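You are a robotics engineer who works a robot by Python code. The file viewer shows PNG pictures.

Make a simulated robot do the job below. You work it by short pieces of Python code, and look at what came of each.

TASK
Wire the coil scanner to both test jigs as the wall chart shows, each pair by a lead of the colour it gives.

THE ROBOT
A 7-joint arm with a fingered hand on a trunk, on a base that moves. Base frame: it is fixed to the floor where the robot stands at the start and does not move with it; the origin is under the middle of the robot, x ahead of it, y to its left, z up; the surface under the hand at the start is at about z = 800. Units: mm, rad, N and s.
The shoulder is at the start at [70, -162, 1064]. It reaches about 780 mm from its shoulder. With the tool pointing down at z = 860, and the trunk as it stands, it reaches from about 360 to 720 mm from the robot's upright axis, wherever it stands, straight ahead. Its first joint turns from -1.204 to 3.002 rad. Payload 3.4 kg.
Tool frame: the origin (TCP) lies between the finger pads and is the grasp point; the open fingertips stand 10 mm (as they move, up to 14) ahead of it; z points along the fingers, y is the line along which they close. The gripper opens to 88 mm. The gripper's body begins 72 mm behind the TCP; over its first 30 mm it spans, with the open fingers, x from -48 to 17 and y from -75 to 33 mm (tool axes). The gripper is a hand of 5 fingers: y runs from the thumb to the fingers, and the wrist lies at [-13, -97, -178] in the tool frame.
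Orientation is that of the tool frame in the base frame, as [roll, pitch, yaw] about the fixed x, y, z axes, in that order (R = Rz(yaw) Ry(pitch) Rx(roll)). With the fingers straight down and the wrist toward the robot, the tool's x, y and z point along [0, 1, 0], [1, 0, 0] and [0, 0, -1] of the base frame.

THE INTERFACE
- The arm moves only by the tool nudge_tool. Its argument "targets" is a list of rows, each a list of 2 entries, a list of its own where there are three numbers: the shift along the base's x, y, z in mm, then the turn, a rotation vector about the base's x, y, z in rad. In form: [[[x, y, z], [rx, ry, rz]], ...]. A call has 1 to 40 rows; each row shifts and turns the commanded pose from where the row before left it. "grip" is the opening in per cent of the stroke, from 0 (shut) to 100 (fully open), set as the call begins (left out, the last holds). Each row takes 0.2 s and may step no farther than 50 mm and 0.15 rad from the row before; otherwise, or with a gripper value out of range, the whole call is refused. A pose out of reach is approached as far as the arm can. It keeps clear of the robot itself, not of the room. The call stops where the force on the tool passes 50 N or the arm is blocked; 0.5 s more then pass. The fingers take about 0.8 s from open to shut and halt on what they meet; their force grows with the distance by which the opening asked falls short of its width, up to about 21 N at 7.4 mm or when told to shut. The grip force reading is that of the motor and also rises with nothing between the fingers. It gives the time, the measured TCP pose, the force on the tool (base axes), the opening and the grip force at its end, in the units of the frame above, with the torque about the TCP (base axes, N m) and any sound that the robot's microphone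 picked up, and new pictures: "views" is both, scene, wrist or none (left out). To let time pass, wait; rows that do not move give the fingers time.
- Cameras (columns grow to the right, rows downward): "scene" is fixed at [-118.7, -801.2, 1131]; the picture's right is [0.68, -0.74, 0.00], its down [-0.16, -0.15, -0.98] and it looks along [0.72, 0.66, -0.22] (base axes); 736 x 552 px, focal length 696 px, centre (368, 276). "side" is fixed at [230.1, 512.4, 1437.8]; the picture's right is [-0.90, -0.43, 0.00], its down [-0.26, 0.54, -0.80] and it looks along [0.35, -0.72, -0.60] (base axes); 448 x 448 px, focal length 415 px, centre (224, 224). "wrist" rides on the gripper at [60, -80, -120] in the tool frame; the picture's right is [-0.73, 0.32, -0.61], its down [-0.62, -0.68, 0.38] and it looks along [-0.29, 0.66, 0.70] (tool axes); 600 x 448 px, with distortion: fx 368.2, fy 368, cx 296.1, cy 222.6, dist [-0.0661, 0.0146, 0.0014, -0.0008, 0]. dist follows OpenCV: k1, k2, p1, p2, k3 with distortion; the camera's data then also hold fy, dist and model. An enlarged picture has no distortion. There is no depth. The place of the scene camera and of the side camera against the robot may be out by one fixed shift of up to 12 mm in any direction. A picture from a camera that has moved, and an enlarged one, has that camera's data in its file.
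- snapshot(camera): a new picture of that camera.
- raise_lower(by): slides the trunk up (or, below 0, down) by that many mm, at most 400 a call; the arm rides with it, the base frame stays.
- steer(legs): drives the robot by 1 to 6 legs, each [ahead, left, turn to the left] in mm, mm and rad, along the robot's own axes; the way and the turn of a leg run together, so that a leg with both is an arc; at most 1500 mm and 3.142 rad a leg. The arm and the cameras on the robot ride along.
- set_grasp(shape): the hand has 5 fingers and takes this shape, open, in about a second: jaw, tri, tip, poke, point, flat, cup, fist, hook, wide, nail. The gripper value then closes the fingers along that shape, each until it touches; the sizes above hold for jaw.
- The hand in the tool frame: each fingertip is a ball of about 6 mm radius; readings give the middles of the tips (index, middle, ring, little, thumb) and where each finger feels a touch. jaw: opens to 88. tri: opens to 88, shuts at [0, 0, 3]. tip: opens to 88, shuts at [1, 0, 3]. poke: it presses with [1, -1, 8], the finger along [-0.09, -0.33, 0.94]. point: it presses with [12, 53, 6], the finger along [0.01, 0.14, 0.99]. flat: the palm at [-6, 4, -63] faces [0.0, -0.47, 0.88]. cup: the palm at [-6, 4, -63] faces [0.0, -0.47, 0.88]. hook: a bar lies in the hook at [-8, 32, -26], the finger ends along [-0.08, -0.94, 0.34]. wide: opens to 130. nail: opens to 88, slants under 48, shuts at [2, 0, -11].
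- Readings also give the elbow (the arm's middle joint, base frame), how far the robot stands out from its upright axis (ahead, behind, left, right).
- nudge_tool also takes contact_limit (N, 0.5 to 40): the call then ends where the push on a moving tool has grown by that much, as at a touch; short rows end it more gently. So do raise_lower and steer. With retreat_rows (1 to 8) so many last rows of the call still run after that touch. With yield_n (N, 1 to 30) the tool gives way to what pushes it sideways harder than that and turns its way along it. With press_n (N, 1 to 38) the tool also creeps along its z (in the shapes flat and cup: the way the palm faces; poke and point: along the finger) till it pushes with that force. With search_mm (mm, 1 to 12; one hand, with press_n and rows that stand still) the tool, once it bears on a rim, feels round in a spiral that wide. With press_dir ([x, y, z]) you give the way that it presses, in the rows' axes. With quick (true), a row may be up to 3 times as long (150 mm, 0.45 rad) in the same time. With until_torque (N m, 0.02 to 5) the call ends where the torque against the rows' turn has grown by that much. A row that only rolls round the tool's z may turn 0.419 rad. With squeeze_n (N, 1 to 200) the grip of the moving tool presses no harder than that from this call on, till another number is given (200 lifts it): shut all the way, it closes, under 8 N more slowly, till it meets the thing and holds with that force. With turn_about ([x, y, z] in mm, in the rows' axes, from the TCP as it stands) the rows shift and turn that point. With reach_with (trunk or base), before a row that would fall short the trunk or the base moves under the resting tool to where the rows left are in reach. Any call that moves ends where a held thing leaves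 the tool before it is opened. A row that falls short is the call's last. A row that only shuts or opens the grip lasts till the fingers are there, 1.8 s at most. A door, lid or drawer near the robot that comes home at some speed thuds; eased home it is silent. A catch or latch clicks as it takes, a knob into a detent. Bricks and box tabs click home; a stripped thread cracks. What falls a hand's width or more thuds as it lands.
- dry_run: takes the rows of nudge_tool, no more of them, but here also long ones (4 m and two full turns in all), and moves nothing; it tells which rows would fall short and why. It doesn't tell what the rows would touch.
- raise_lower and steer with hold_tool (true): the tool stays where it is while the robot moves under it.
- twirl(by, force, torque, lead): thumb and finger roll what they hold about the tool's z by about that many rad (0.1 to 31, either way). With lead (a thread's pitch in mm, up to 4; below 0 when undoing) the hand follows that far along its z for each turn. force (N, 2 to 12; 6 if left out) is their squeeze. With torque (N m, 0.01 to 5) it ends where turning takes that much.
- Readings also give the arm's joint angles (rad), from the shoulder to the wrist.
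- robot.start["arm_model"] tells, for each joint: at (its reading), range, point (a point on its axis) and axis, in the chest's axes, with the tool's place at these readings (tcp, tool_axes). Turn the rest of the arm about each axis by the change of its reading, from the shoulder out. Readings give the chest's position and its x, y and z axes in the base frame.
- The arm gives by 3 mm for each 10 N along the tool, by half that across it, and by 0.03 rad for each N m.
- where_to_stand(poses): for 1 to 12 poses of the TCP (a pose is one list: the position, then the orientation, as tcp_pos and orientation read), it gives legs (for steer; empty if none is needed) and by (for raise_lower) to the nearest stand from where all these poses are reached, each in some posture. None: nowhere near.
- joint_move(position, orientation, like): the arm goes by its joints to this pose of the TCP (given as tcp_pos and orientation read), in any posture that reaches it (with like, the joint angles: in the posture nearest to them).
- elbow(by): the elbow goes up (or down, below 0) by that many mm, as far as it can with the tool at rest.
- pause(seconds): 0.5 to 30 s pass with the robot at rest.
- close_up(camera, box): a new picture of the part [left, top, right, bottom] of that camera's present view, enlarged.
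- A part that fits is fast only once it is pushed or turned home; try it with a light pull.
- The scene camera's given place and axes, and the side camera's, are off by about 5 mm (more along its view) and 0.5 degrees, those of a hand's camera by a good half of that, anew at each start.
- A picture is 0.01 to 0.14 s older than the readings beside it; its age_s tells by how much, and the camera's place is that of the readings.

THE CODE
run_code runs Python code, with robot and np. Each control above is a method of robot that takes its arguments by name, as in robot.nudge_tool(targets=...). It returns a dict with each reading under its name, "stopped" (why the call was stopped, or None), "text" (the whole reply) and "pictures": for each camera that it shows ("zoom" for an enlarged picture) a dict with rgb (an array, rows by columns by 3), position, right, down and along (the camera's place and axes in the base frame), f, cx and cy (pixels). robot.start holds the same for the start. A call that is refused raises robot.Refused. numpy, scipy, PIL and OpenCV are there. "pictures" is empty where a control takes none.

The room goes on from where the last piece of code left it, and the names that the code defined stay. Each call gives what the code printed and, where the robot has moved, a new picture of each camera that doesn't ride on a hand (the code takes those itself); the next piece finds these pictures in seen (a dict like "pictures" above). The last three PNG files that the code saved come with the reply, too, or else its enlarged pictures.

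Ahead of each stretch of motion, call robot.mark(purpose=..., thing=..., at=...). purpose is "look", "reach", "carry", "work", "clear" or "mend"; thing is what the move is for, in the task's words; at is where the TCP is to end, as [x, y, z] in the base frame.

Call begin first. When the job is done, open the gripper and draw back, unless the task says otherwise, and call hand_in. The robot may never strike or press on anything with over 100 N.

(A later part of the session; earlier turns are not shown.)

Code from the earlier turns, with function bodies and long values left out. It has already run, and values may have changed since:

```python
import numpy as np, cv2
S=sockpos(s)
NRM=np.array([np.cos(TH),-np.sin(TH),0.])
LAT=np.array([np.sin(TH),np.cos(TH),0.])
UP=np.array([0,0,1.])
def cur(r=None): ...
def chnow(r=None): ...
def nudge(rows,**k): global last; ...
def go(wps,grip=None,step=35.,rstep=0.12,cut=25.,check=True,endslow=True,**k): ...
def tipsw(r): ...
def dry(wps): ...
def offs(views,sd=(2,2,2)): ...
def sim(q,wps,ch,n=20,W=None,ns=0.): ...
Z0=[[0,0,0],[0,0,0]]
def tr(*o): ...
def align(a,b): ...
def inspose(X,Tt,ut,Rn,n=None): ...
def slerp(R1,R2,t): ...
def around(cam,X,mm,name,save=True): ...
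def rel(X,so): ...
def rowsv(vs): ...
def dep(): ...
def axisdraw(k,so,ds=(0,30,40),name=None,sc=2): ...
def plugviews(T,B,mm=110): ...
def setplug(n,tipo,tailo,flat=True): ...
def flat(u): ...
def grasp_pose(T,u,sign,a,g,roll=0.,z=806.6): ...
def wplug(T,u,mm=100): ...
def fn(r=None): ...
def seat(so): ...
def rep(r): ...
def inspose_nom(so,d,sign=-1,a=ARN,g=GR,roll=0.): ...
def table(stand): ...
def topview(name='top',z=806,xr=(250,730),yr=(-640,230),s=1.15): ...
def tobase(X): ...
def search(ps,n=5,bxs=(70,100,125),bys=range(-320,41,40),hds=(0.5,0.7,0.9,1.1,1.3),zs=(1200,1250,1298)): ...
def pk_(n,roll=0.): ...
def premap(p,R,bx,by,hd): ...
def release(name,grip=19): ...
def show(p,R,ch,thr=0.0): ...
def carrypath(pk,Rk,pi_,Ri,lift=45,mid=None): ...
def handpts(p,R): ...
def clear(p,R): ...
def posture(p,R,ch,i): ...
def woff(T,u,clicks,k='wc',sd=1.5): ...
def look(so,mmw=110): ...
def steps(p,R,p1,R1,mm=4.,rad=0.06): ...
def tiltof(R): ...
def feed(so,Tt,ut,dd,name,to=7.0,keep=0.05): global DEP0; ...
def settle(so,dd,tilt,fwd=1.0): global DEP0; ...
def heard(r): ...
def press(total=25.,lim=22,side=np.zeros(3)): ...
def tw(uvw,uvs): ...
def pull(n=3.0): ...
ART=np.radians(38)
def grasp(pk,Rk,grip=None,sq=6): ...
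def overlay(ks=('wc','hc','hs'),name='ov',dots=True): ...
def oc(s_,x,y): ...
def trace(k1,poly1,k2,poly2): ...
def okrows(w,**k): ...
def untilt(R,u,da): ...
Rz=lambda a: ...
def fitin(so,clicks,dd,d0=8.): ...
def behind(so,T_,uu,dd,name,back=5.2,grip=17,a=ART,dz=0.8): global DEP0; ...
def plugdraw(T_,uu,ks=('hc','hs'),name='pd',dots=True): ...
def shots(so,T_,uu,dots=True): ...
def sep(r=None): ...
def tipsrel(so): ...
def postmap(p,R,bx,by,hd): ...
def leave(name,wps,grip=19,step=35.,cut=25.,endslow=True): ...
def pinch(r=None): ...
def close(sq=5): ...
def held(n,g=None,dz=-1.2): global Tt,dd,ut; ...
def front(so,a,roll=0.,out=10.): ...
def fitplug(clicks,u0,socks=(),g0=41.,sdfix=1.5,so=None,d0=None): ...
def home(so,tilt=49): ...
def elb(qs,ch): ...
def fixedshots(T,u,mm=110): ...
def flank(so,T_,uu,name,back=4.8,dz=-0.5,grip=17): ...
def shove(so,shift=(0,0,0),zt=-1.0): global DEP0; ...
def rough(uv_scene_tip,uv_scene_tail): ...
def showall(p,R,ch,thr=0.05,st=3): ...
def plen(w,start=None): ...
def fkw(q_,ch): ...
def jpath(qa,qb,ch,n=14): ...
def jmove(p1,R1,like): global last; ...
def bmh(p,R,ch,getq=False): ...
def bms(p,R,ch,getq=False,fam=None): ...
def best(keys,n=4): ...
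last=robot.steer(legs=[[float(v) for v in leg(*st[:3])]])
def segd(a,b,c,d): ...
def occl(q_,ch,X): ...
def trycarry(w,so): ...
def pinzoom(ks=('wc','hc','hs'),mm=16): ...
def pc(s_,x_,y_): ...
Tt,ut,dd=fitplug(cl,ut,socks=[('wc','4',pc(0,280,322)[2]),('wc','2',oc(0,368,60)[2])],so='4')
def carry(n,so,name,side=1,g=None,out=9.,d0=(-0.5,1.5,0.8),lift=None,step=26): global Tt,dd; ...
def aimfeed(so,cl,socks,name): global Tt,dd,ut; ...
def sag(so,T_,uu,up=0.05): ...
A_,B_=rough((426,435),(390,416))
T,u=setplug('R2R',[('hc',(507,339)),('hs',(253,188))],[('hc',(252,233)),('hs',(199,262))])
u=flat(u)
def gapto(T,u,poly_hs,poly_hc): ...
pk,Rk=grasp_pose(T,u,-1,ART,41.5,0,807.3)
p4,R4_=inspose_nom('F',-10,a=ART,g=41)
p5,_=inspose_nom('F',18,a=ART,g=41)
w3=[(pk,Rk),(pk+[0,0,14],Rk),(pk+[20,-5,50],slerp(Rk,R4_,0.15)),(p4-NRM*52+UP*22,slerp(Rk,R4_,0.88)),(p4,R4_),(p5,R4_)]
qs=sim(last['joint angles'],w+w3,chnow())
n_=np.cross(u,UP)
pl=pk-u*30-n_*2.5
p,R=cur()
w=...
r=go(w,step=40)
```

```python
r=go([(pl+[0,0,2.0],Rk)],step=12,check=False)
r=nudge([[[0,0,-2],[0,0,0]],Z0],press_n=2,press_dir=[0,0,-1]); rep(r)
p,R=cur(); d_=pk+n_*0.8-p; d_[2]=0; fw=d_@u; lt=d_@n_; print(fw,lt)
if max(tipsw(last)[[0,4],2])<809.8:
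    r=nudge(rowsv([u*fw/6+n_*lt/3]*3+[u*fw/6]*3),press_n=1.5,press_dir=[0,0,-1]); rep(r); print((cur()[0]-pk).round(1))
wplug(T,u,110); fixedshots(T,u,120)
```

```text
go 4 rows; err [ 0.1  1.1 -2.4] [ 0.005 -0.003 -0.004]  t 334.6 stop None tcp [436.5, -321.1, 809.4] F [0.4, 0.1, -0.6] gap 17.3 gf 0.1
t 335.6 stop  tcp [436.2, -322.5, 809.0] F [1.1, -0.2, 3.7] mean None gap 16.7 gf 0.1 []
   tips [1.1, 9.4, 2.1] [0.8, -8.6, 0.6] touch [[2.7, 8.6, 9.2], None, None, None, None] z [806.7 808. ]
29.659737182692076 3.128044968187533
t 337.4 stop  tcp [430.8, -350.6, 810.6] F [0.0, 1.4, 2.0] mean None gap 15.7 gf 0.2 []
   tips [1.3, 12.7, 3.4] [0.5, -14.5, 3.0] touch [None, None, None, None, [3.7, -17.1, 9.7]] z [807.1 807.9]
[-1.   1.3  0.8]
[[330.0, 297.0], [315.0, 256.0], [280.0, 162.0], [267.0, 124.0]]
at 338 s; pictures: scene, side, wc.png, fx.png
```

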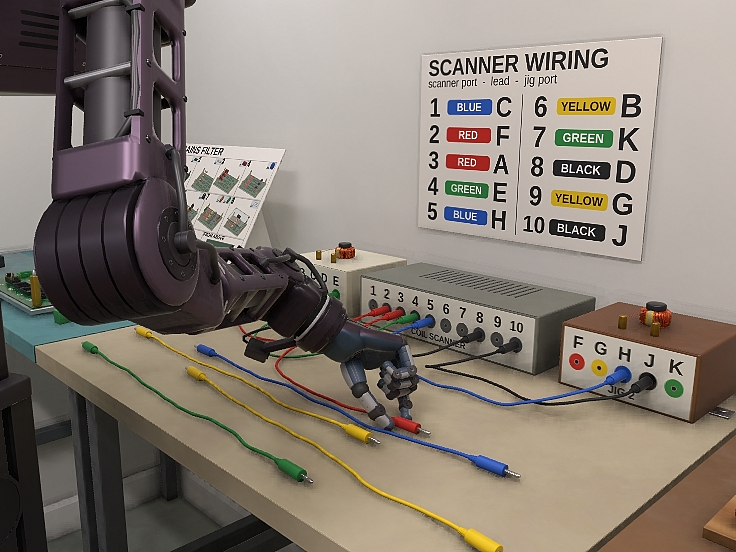

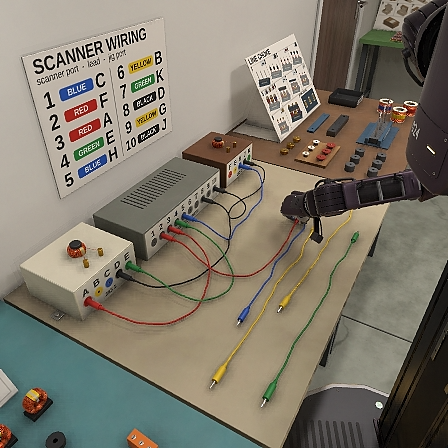

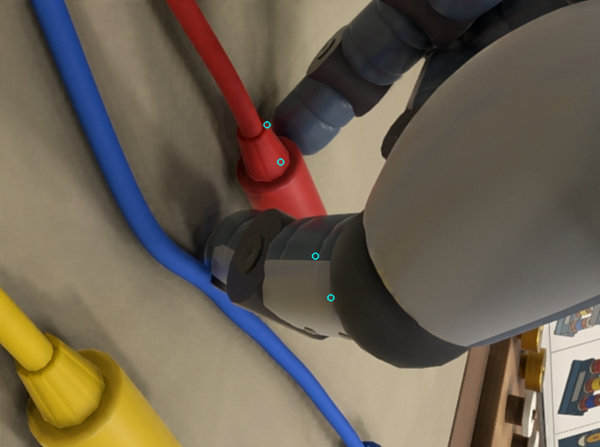

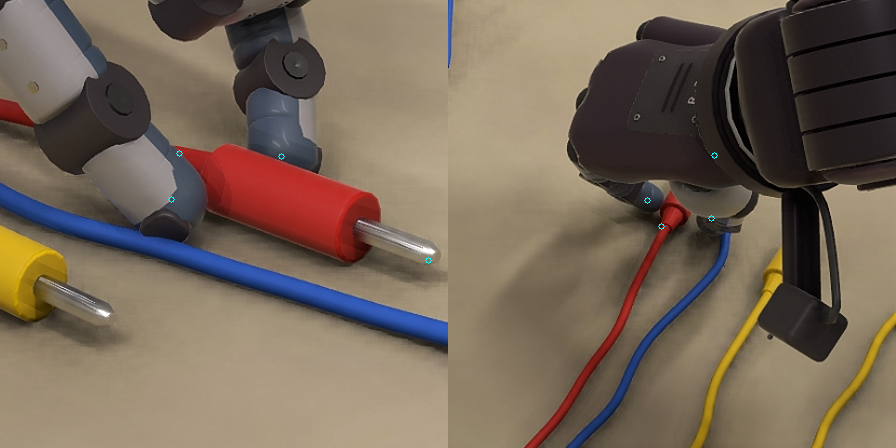

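```python
r=nudge([[(u*2.5).round(2).tolist(),[0,0,0]],Z0],press_n=2.5,press_dir=[0,0,-1]); rep(r)
r=nudge([Z0,Z0,Z0],grip=0,squeeze_n=6,press_n=3,press_dir=[0,0,-1]); rep(r); print(sep())
fixedshots(T,u,110); p,R=cur(); around('wrist',p+R@pinch(),100,'wc')
u=held('R2R'); pi_,Ri=front('F',ART,out=9); h_=flat(pi_-p)
trycarry([(p+[0,0,14],R),(p+h_*20+UP*48,slerp(R,Ri,0.15)),(pi_-NRM*50+UP*22+LAT*10,slerp(R,Ri,0.88)),(pi_-NRM*16+UP*3,Ri),(pi_,Ri),(pi_+NRM*30,Ri)],'F')
```

```text
t 338.5 stop  tcp [430.5, -352.8, 810.3] F [0.3, 0.9, -0.3] mean None gap 15.9 gf 0.0 []
   tips [0.5, 14.6, 2.5] [0.0, -14.4, 2.9] touch [None, None, None, None, [3.1, -17.4, 10.3]] z [808. 808.]
t 340.1 stop  tcp [432.3, -354.4, 809.9] F [0.4, -1.0, 3.8] mean [0.52, -0.24, 3.42] gap 5.8 gf 6.1 []
   tips [0.0, 9.9, 4.2] [-0.1, -8.3, 2.9] touch [[1.1, 8.4, 5.6], None, None, None, [-0.2, -4.9, 2.6]] z [806.6 807.6]
18.2
g 38.5 [-30.    1.3  27.8] [-0.791  0.005  0.612]
True end [-0.09  1.07 -0.3   0.9  -0.6   0.77  0.45] marg 0.18 elbow [ 336. -471. 1141.] min z 1038.0 sight [53, 156]
at 340 s; pictures: scene, side, fx.png, wc.png
```

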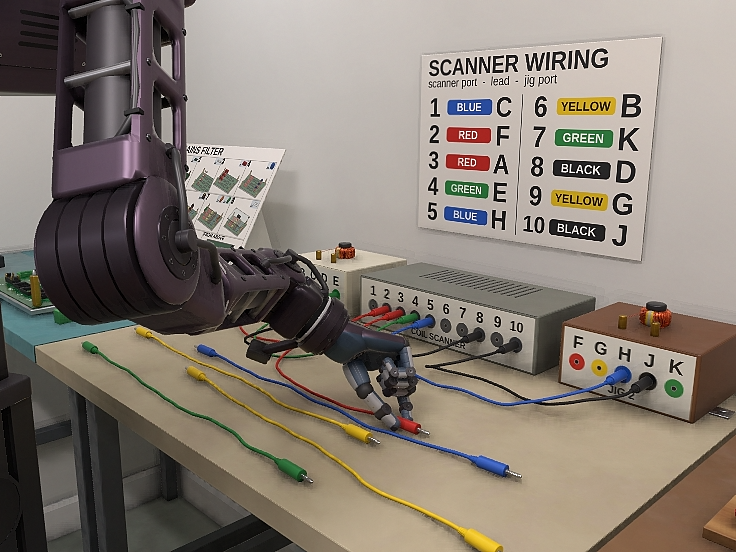

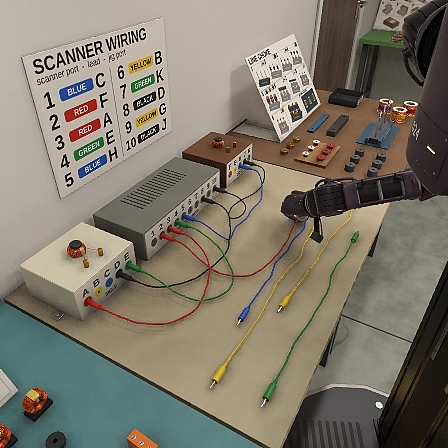

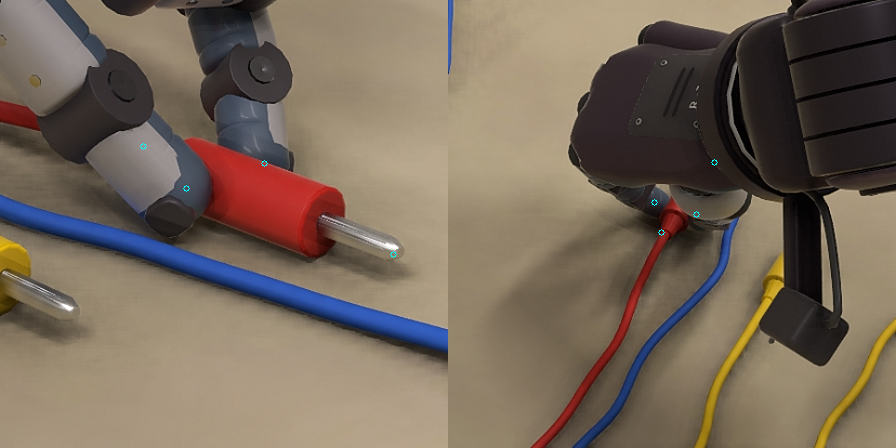

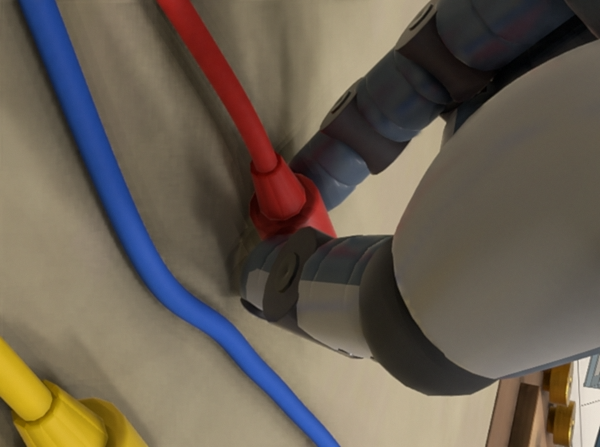

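```python
carry('R2R','F','red lead plug to jig 2 socket F',side=0.5,g=40.5,out=10)
```

```text
g 40.5 [-31.6   1.3  29.1] [-0.791  0.005  0.612]
True end [-0.33  1.1  -0.17  1.08 -0.52  0.68  0.41] marg 0.18 elbow [ 308. -490. 1154.] min z 1038.0 sight [41, 174]
go 18 rows; err [-1.  -0.1 -1.6] [-0.002 -0.003  0.001]  t 344.2 stop None tcp [612.9, -442.2, 839.5] F [0.5, 1.5, -0.8] gap 6.0 gf 2.9
t 344.2 stop  tcp [612.9, -442.2, 839.5] F [0.5, 1.5, -0.8] mean None gap 6.0 gf 2.9 []
   tips [1.2, 10.6, 2.5] [0.6, -9.6, 3.0] touch [[1.1, 6.5, 3.4], None, None, None, [1.0, -5.0, 4.4]] z [836.8 836.8]
[-0.354, 1.127, -0.213, 1.11, -0.429, 0.644, 0.353] 20.2
wc pred tip/front/rear/tail [[299.0, 257.0], [281.0, 212.0], [240.0, 109.0], [225.0, 69.0]] socket [[322.0, 279.0]]
hc pred tip/front/rear/tail [[410.0, 278.0], [366.0, 299.0], [278.0, 339.0], [249.0, 353.0]] socket [[431.0, 252.0]]
hs pred tip/front/rear/tail [[205.0, 226.0], [236.0, 236.0], [298.0, 253.0], [318.0, 259.0]] socket [[183.0, 218.0]]
wc [[237, 263], [190, 144]]
hc [[703, 200], [588, 253]]
hs [[1028, 199], [1221, 255]]
wc tip/front/rear/tail in overlay [[255, 309], [233, 254], [185, 130], [164, 78]]
hc tip/front/rear/tail in overlay [[765, 172], [698, 202], [569, 262], [522, 284]]
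hs tip/front/rear/tail in overlay [[982, 186], [1057, 208], [1200, 249], [1251, 264]]
at 344 s; pictures: scene, side, hs.png, pin.png, ov.png
```

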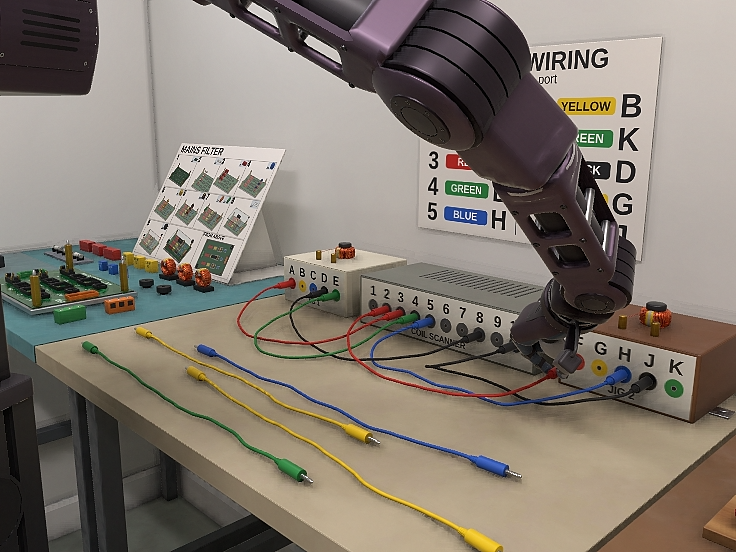

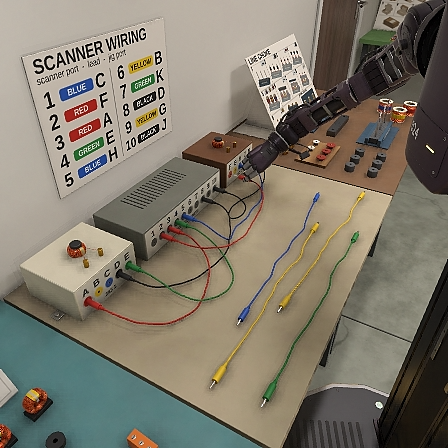

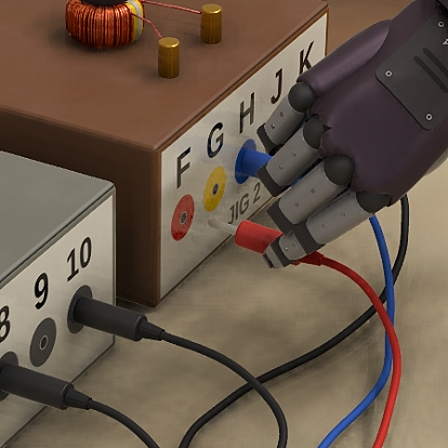

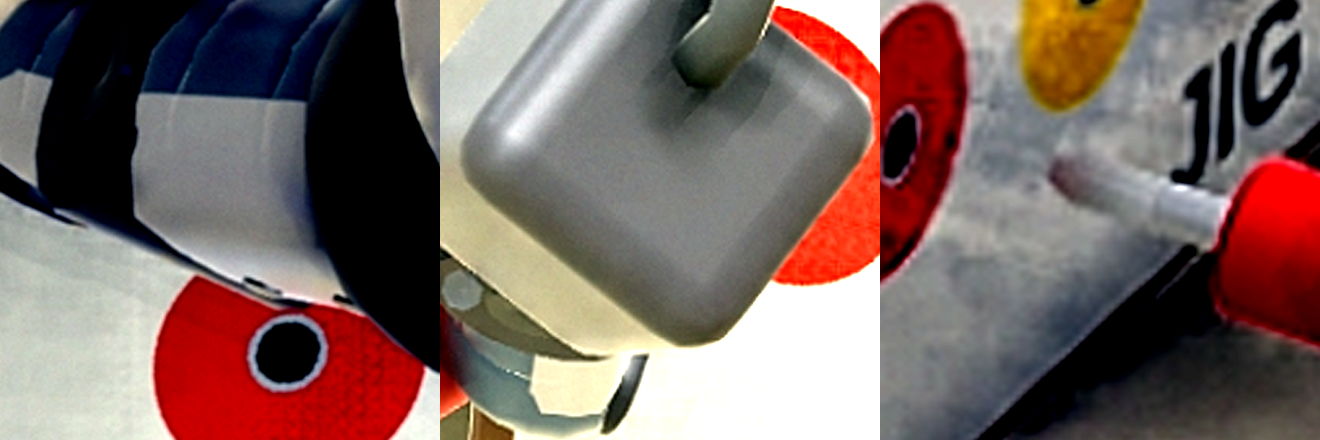

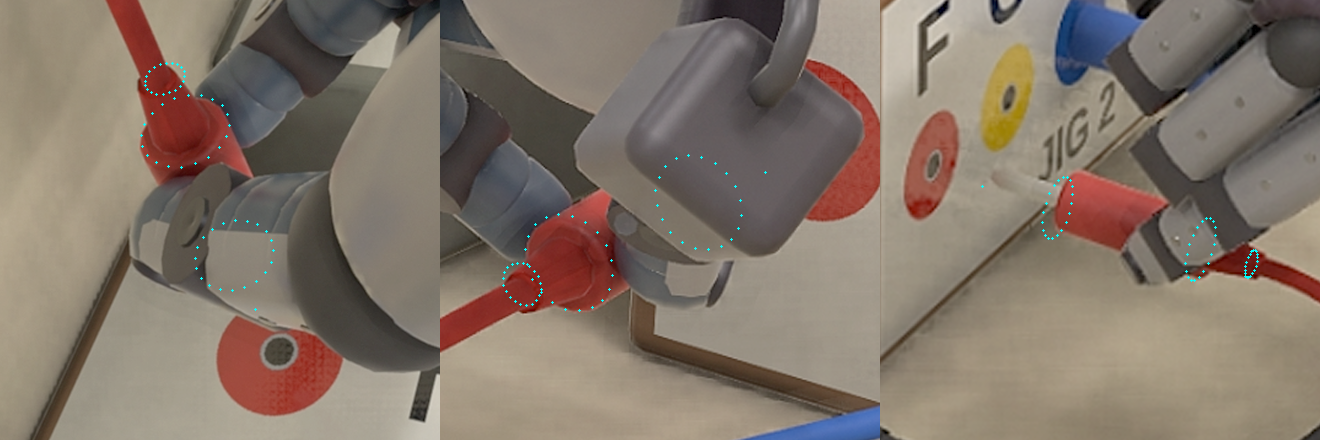

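```python
cl=[pc(0,1048,170),pc(16,1245,238),oc(56.5,1257,263),oc(56.5,158,82),oc(46,185,139),oc('e',243,160),oc(56.5,521,291),oc(46,572,263),oc('e',597,191),('hs','r0',np.array([388,74.])),('hs','r1',np.array([429,117.]))]
sk=[('wc','F',pc(0,288,351)[2])]
Tt,ut,dd=fitplug(cl,ut,socks=sk,so='F'); overlay()
```

```text
tip [-31.5  -0.4  27.8] axis [-0.821  0.001  0.571] g 40.9 pinch off axis [0.  1.3 1.2] off [-0.7  2.2  0.4] res [-0.  -0.5 -0.5 -0.7  0.1  0.4  0.6  0.8 -0.9 -1.5  0.   0.   0.8 -0.7 -0.8  0.3  0.4  0.   0.5  2.2  0.5  2.  -0.5 -0.4]
tip rel. hole (in, left, up) [-12.06  -1.19   1.11] sd [0.36 0.64 0.5 ] axis left/up -0.004 0.054 sd [0.011 0.014]
wc tip/front/rear/tail in overlay [[261, 310], [236, 254], [178, 130], [155, 78]]
hc tip/front/rear/tail in overlay [[765, 163], [698, 199], [568, 270], [521, 295]]
hs tip/front/rear/tail in overlay [[982, 180], [1057, 205], [1200, 254], [1251, 272]]
at 344 s; pictures: ov.png
```

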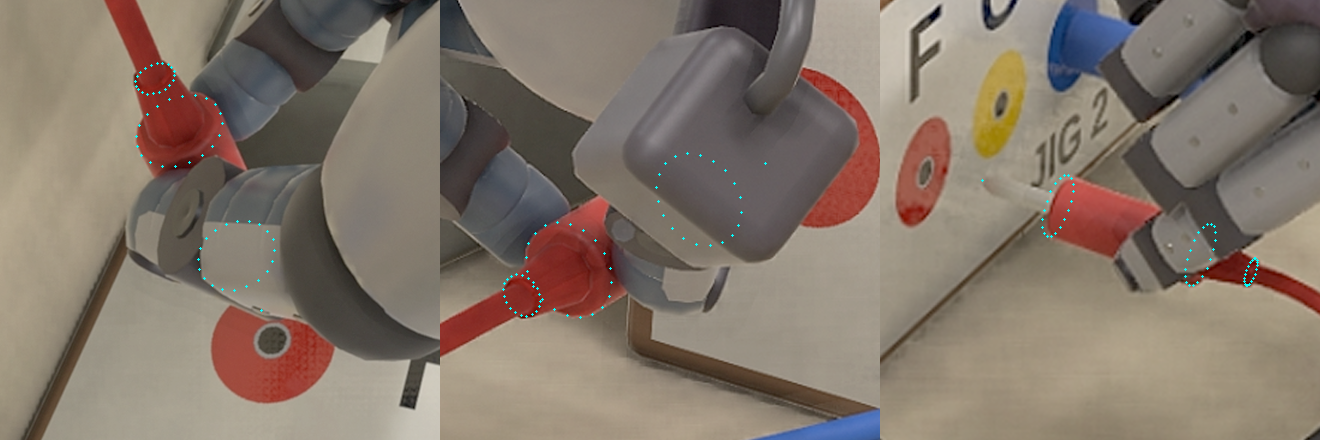

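```python
d=feed('F',Tt,ut,dd,'red lead plug into jig 2 socket F',to=8.5); print(tipsrel('F')); shots('F',S['F']+NRM*6,NRM+UP*0.045)
```

```text
t 346.5 stop stopped in row 8: the force on the tool changed by as much a tcp [631.1, -441.9, 839.2] F [-1.5, -0.1, -0.2] mean None gap 6.8 gf 4.9 []
   tips [1.2, 10.6, 2.5] [-0.2, -8.7, 3.2] touch [[0.4, 6.9, 4.0], None, None, None, [0.9, -4.9, 5.2]] z [836.5 836.8]
depth 6.1
[-34.5   1.9   0.8]
wc [[273, 339], [244, 274], [179, 129], [152, 68]]
hc [[798, 147], [720, 188], [568, 269], [513, 298]]
hs [[944, 168], [1033, 198], [1202, 254], [1262, 274]]
at 347 s; pictures: scene, side, pd.png
```

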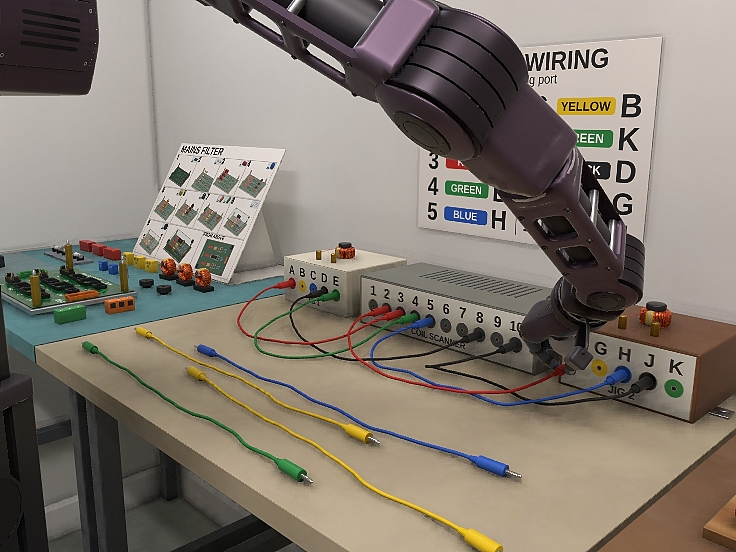

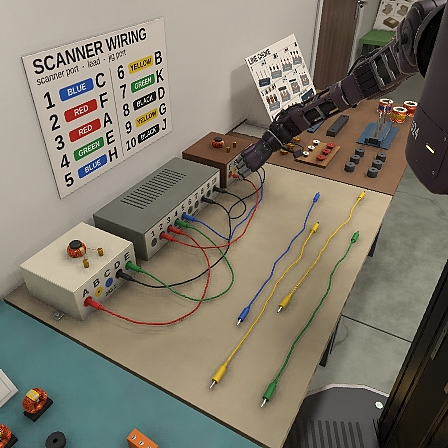

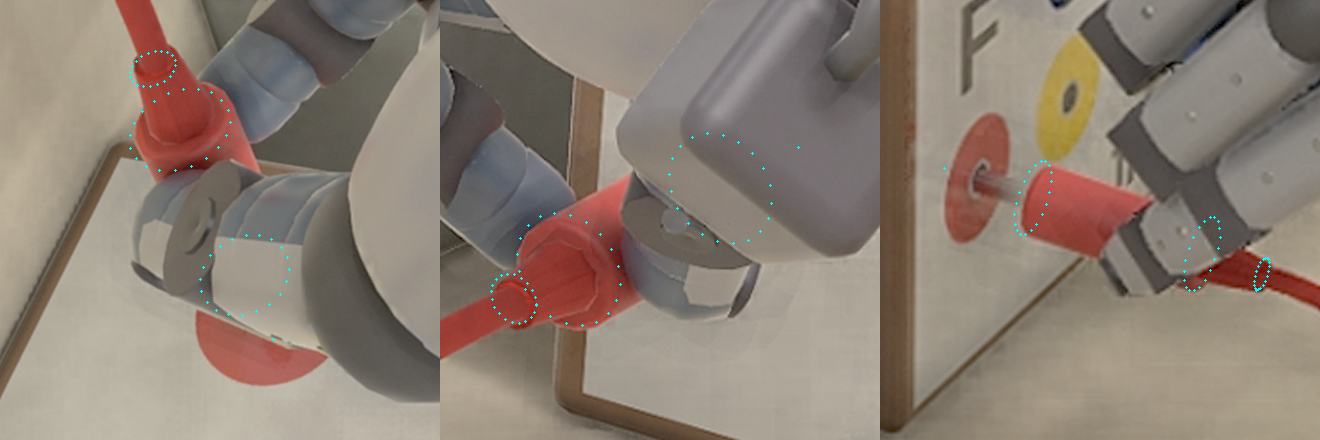

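```python
cl=[oc(56.5,156,62),oc(46,183,126),oc(56.5,512,303),oc(46,569,272),oc(16,1041,200),oc(56.5,1269,277)]
T_,uu=sag('F',*fitin('F',cl,dd),up=0.06)
flank('F',T_,uu,'red lead plug in jig 2 socket F',grip=16); shots('F',T_,uu)
```

```text
depth, left, up [5.034 0.005 0.043] res [-1.8  1.3 -1.8 -0.4 -0.5 -2.  -1.5 -1.3 -0.6 -0.5 -0.3 -1.1  0.   0.2] shoulder [-40.93  -0.19  -1.75] boot [-44.92  -0.21  -1.92]
t 349.0 stop  tcp [620.2, -442.4, 835.9] F [0.6, -0.3, -0.2] mean None gap 11.5 gf 0.0 []
   tips [-0.3, 13.5, 3.8] [0.3, -14.5, 3.1] touch None z [833.1 833.3]
err [ 0.8 -0.5  0.6] tips [-44.6  -0.8  -2.7] want [-45.69  -0.13  -3.24]
wc [[272, 339], [244, 274], [180, 129], [154, 70]]
hc [[798, 142], [720, 186], [568, 272], [513, 303]]
hs [[944, 166], [1033, 197], [1202, 255], [1262, 275]]
at 349 s; pictures: scene, side, pd.png
```

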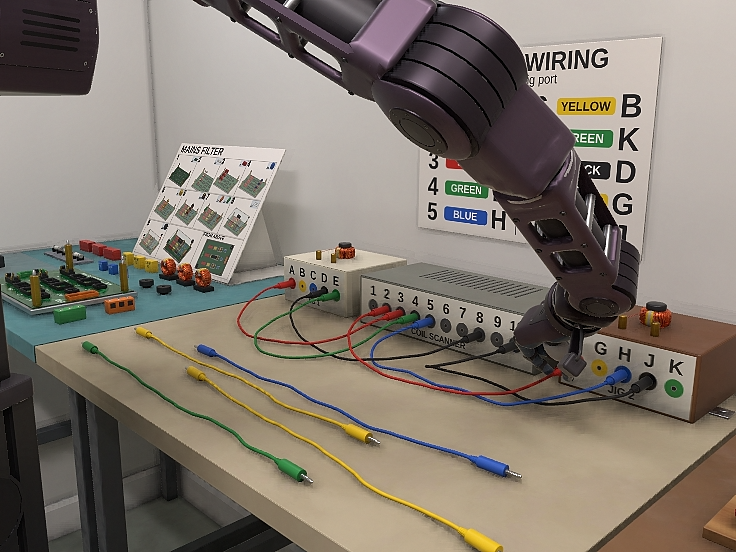

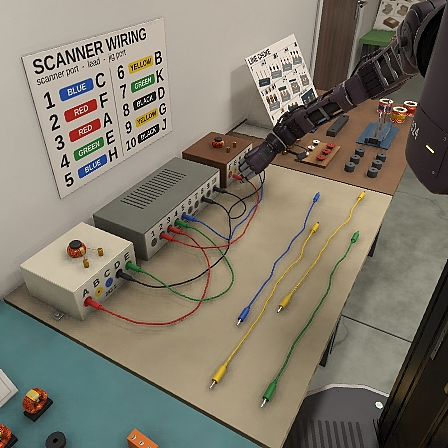

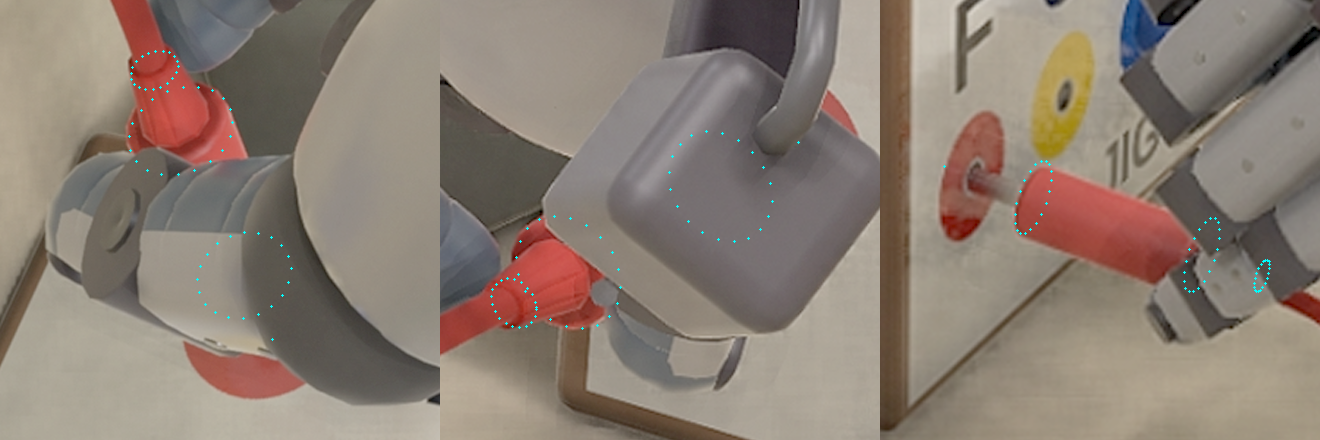

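```python
s_=shove('F',(-1.0,0.6,-0.6),zt=-0.3); seat('F'); topview()
```

```text
t 349.9 stop  tcp [617.4, -440.0, 833.5] F [0.2, 0.9, 0.3] mean None gap 1.4 gf 6.7 []
   tips [1.3, 5.1, 4.2] [-0.1, -8.6, 3.6] touch [[0.9, 2.6, 3.4], None, None, None, [0.6, -4.0, 3.8]] z [829.4 830.7]
13.7 [-47.7   0.2  -5.8]
t 351.5 stop  tcp [633.6, -440.9, 841.0] F [-16.6, 3.2, -1.2] mean None gap 0.0 gf 6.6 ['heard: snap']
   tips [1.5, 5.6, 4.4] [1.9, -7.4, 2.5] touch [[0.0, 2.5, 5.1], None, None, None, [1.8, -5.3, 3.4]] z [836.6 837.9]
13.0 [-32.7   1.2   1.4] -16.8 True
t 353.4 stop  tcp [628.9, -442.6, 840.3] F [1.7, 1.0, -0.2] mean [0.5, 1.34, -0.4] gap 0.0 gf 7.3 []
   tips [0.5, 6.1, 4.8] [0.5, -8.0, 2.7] touch [[0.8, 2.7, 5.1], None, None, None, [0.3, -3.9, 4.0]] z [836.2 837.9]
pull 1.6 depth 11.4
at 353 s; pictures: scene, side, seat.png, top.png
```

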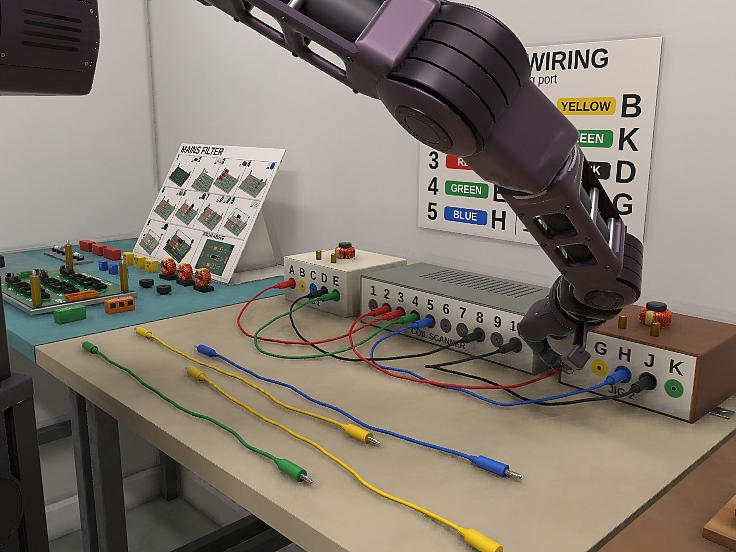

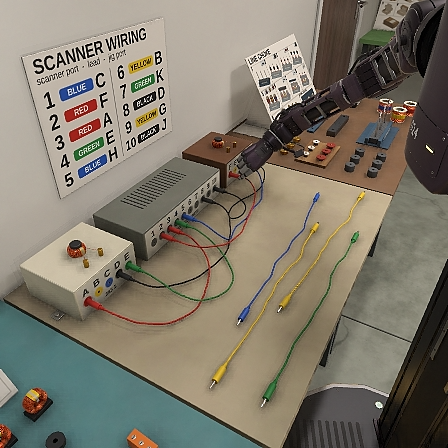

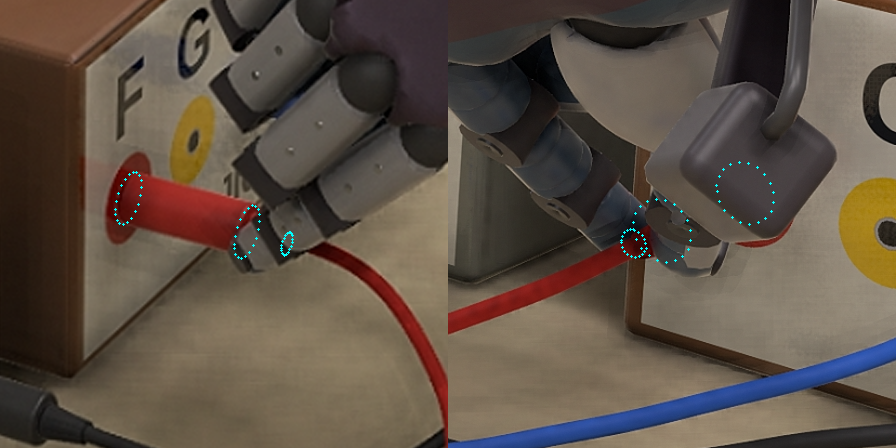

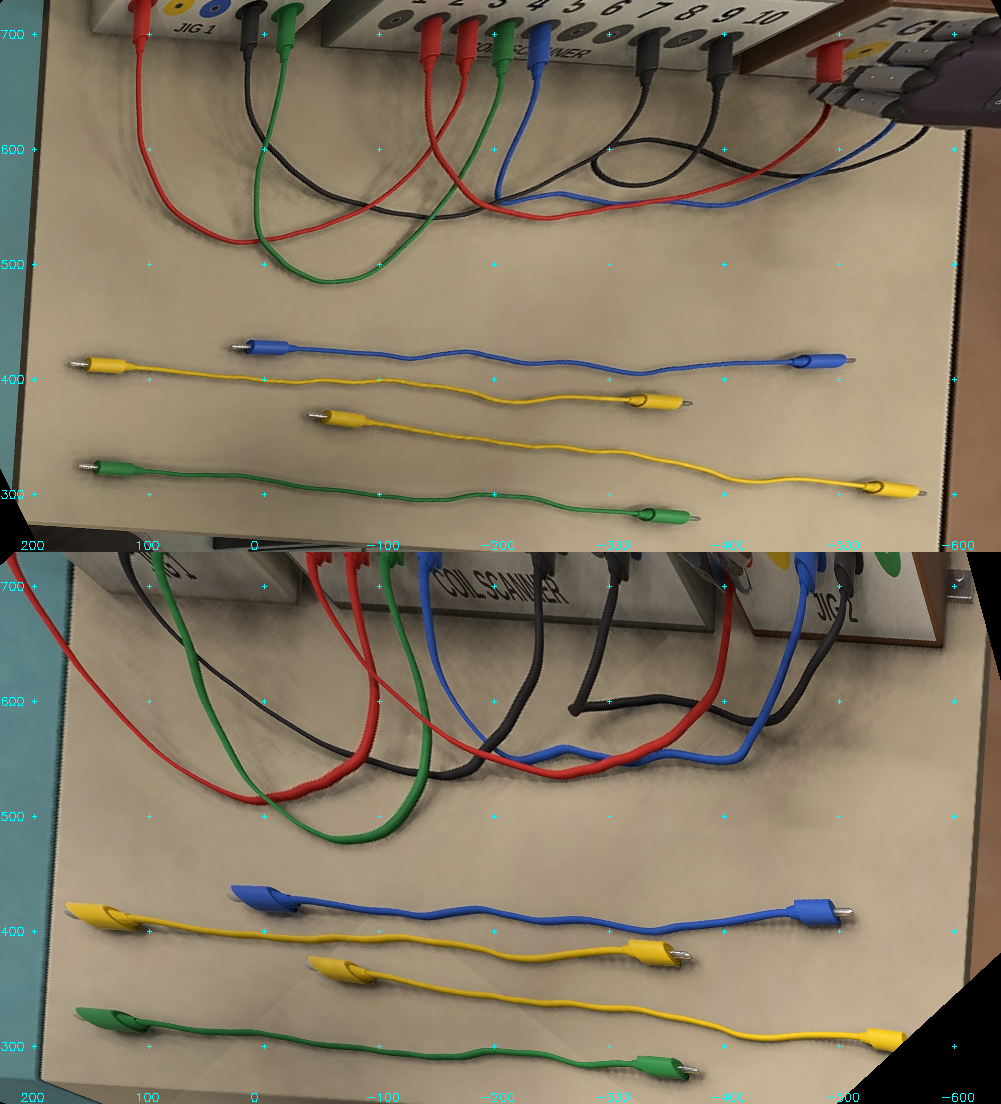

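```python
A_,B_=rough((521,476),(470,457)); print(A_,B_); plugviews(A_,B_,mm=110)
```

```text
[ 417.934 -510.702  806.5  ] [ 416.792 -454.965  806.5  ]
hc [[536.0, 343.0], [213.0, 222.0]]
hs [[245.0, 197.0], [212.0, 260.0]]
at 353 s; pictures: hc.png, hs.png
```

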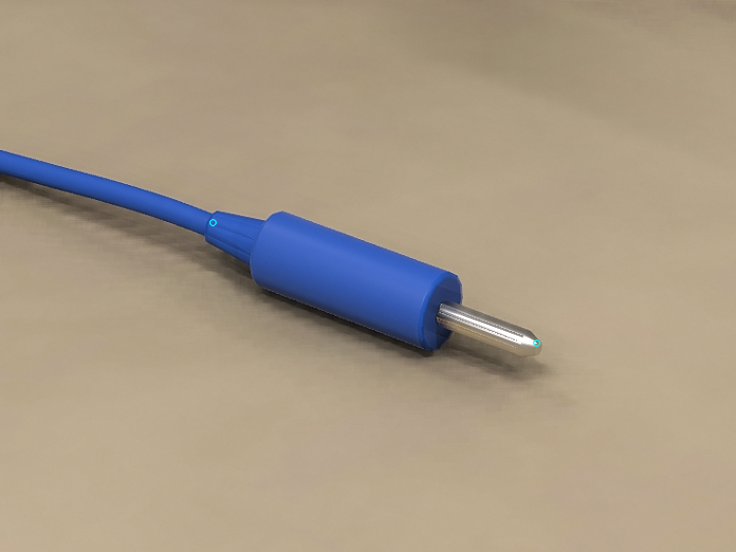

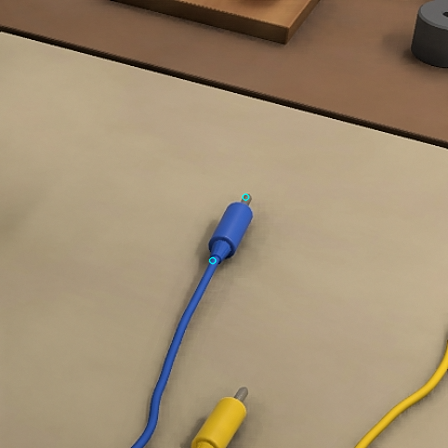

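```python
T,u=setplug('B2R',[('hc',(541,347)),('hs',(248,195))],[('hc',(210,226)),('hs',(215,260))]); u=flat(u); print(u)
pk,Rk=grasp_pose(T,u,-1,ART,41,0,807.3); print(bms(pk,Rk,chnow(),True))
p,R=cur(); p4,R4_=inspose_nom('1',-10,a=ART,g=41); p5,_=inspose_nom('1',18,a=ART,g=41)
w=[(p-NRM*6+UP*16,R),(p-NRM*55+UP*42,slerp(R,Rk,0.15)),(pk+[35,10,54],slerp(R,untilt(Rk,u,0.08),0.88)),(pk+[0,2,32],untilt(Rk,u,0.03)),(pk+[0,0,16],Rk)]
w3=[(pk,Rk),(pk+[0,0,14],Rk),(pk+[10,20,50],slerp(Rk,R4_,0.15)),(p4-NRM*52+UP*22-LAT*10,slerp(Rk,R4_,0.88)),(p4,R4_),(p5,R4_)]
qs=sim(last['joint angles'],w+w3,chnow()); print(np.c_[qs[::20].round(2),elb(qs[::20],chnow()).round(0)]); print(okrows(w+w3[:1]),okrows(w+w3,step=49,rstep=0.148), occl(qs[-21],chnow(),S['1']))
```

```text
B2R [ 417.1 -512.   806.7] [0.1 0.1] [ 415.6 -455.4  806.5] [0.1 0.1] len 56.7
[ 0.025 -1.     0.   ]
(np.float64(0.37062821020216385), array([-0.781,  0.227,  0.404,  1.894, -0.454, -0.723,  0.387]))
[[  -0.24    1.12   -0.28    1.03   -0.47    0.68    0.38  324.   -487.   1155.  ]
 [  -0.35    1.17   -0.22    1.13   -0.41    0.65    0.39  318.   -498.   1172.  ]
 [  -0.97    1.16    0.26    1.57   -0.25    0.26    0.38  262.   -526.   1211.  ]
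 [  -0.96    0.57    0.35    2.07   -0.25   -0.78    0.52  113.   -467.   1132.  ]
 [  -0.91    0.4     0.33    2.03   -0.4    -0.87    0.56   86.   -429.   1105.  ]
 [  -0.86    0.37    0.31    1.96   -0.47   -0.84    0.57   88.   -419.   1094.  ]
 [  -0.83    0.35    0.3     1.89   -0.51   -0.8     0.59   91.   -412.   1086.  ]
 [  -0.86    0.37    0.31    1.95   -0.48   -0.83    0.57   88.   -418.   1093.  ]
 [  -0.99    0.48    0.31    2.1    -0.42   -0.76    0.52   87.   -451.   1129.  ]
 [   0.08    0.67   -0.65    1.88    0.04   -0.74   -0.21  332.   -380.   1050.  ]
 [   0.34    0.75   -0.88    1.58    0.37   -0.45   -0.42  389.   -372.   1078.  ]
 [   0.45    0.75   -0.96    1.47    0.48   -0.39   -0.48  409.   -363.   1088.  ]]
True True [57, 155]
at 353 s; pictures: scene, side
```

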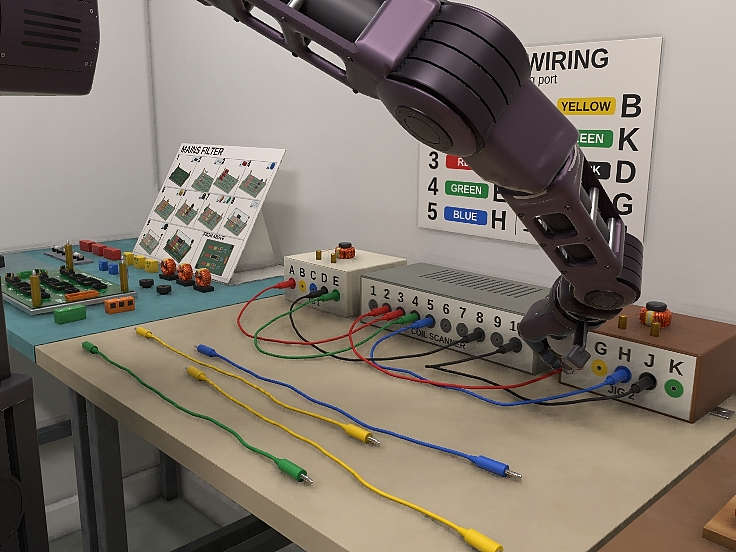

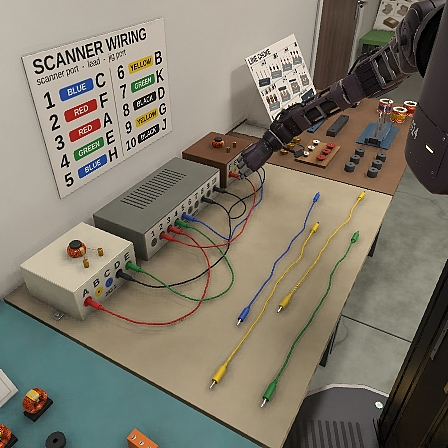

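```python
release('red lead plug in jig 2 socket F',grip=20)
p,R=cur(); w[0]=(p-NRM*6+UP*16,R); w[-1]=(pk+[0,0,3.5],Rk)
robot.mark(purpose='reach',thing='second blue lead, right plug',at=pk.round(1).tolist())
r=go(w,step=36); rep(r); print(r['joint angles'],r['elbow'])
seat('F'); wplug(T,u); fixedshots(T,u)
```

```text
t 354.7 stop  tcp [627.9, -442.1, 841.4] F [-0.6, 0.4, -0.5] mean [1.08, 0.23, -0.24] gap 19.6 gf 0.1 []
   tips [-0.3, 15.8, 2.5] [0.0, -15.4, 2.3] touch None z [839.6 839.6]
go 16 rows; err [-0.8 -0.6 -1. ] [0.003 0.005 0.003]  t 359.0 stop None tcp [415.1, -470.0, 812.3] F [0.7, -0.4, -0.5] gap 19.6 gf 0.1
t 359.0 stop  tcp [415.1, -470.0, 812.3] F [0.7, -0.4, -0.5] mean None gap 19.6 gf 0.1 []
   tips [-0.3, 15.8, 2.5] [0.0, -15.4, 2.3] touch None z [810.4 810.6]
[-0.827, 0.34, 0.316, 1.906, -0.485, -0.794, 0.546] [87.3, -407.7, 1085.4]
[[333.0, 307.0], [315.0, 260.0], [276.0, 154.0], [260.0, 112.0]]
at 359 s; pictures: scene, side, seat.png, wc.png, fx.png
```

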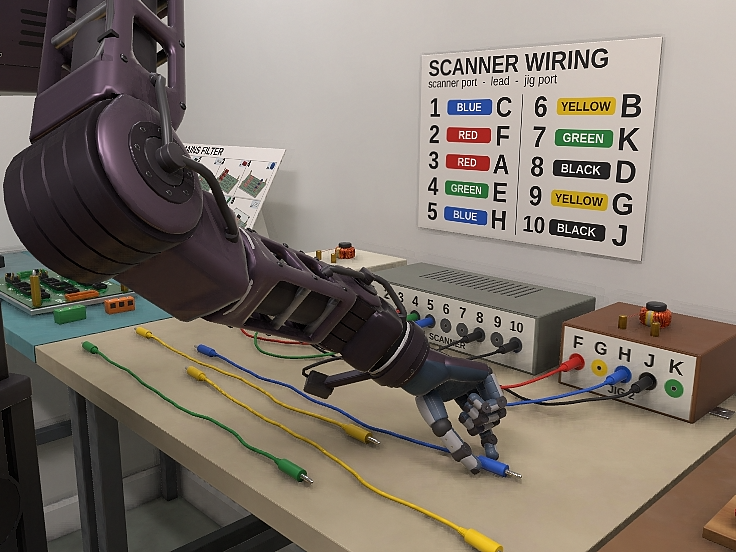

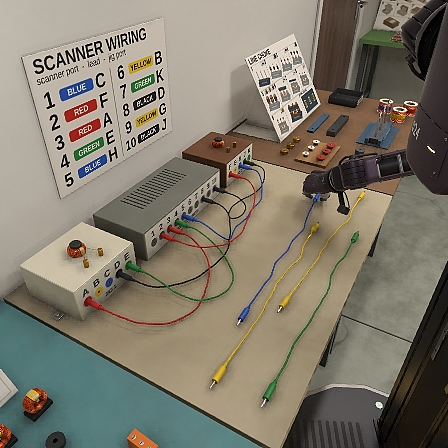

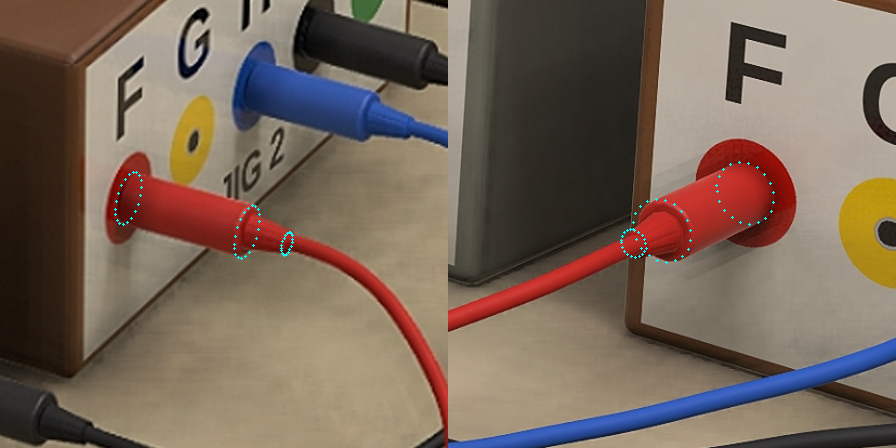

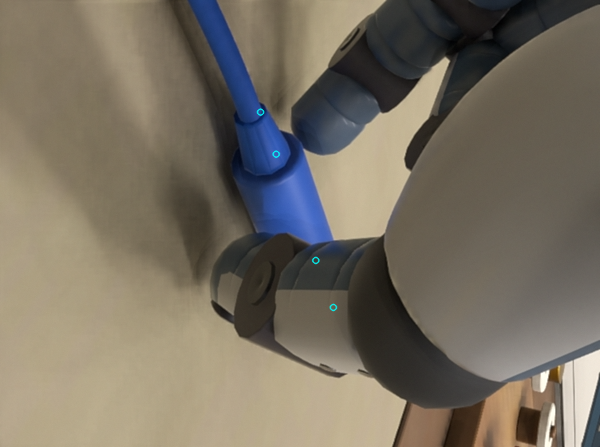

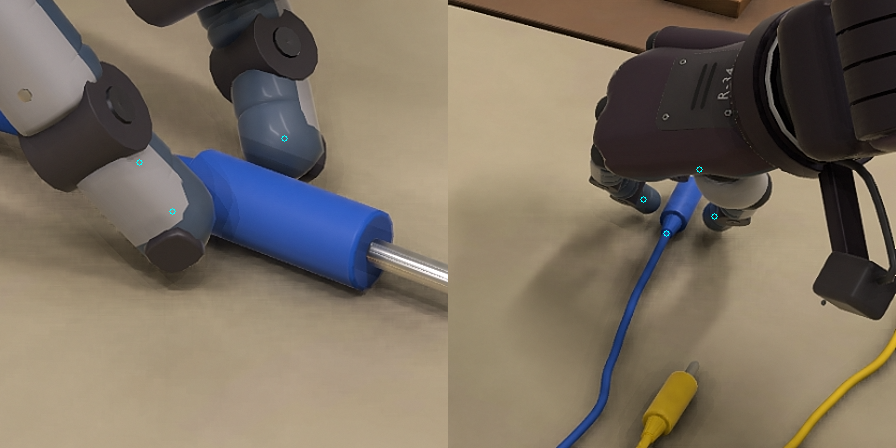

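```python
ok=close(6)
if ok: carry('B2R','1','blue lead plug to scanner port 1',side=-0.6,step=30)
```

```text
t 360.1 stop  tcp [415.4, -469.7, 808.9] F [0.5, -0.6, 1.7] mean [0.04, -0.17, 1.65] gap 20.4 gf 6.9 []
   tips [-0.1, 13.4, 2.4] [0.5, -12.6, 1.6] touch [[3.1, 15.5, 9.1], None, None, None, [2.2, -15.1, 9.8]] z [807.  807.4]
t 361.3 stop  tcp [416.2, -469.4, 809.0] F [0.5, 1.1, 4.4] mean [0.9, 0.08, 3.33] gap 12.4 gf 6.0 []
   tips [1.3, 11.5, 3.0] [0.3, -9.9, 1.7] touch [[2.6, 9.5, 5.5], None, None, None, [0.0, -5.0, 3.0]] z [805.8 807.5]
grasp ok True sep 21.4
g 41.8 [-31.7   0.9  28.8] [-0.789 -0.004  0.615]
True end [ 0.35  0.75 -0.88  1.57  0.41 -0.44 -0.45] marg 0.17 elbow [ 389. -373. 1080.] min z 1053.0 sight [57, 153]
go 20 rows; err [-0.8 -0.1 -2.4] [ 0.    -0.001 -0.004]  t 366.6 stop None tcp [637.9, -83.1, 838.3] F [-0.4, -0.2, -0.3] gap 8.6 gf 2.7
t 366.6 stop  tcp [637.9, -83.1, 838.3] F [-0.4, -0.2, -0.3] mean None gap 8.6 gf 2.7 []
   tips [0.5, 9.2, 2.9] [-0.2, -11.4, 2.4] touch [[1.1, 5.1, 4.4], None, None, None, [0.5, -6.1, 4.0]] z [835.7 836.5]
[0.326, 0.747, -0.857, 1.587, 0.387, -0.449, -0.449] 20.6
wc pred tip/front/rear/tail [[295.0, 262.0], [279.0, 217.0], [240.0, 114.0], [225.0, 73.0]] socket [[321.0, 281.0]]
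hc pred tip/front/rear/tail [[417.0, 285.0], [369.0, 297.0], [276.0, 320.0], [245.0, 328.0]] socket [[438.0, 264.0]]
hs pred tip/front/rear/tail [[201.0, 222.0], [238.0, 237.0], [309.0, 265.0], [333.0, 275.0]] socket [[176.0, 210.0]]
wc [[236, 263], [192, 144]]
hc [[719, 205], [560, 245]]
hs [[1034, 194], [1211, 264]]
wc tip/front/rear/tail in overlay [[253, 310], [233, 254], [187, 130], [167, 78]]
hc tip/front/rear/tail in overlay [[772, 192], [701, 210], [563, 244], [514, 257]]
hs tip/front/rear/tail in overlay [[985, 174], [1058, 203], [1199, 259], [1248, 279]]
at 367 s; pictures: scene, side, hs.png, pin.png, ov.png
```

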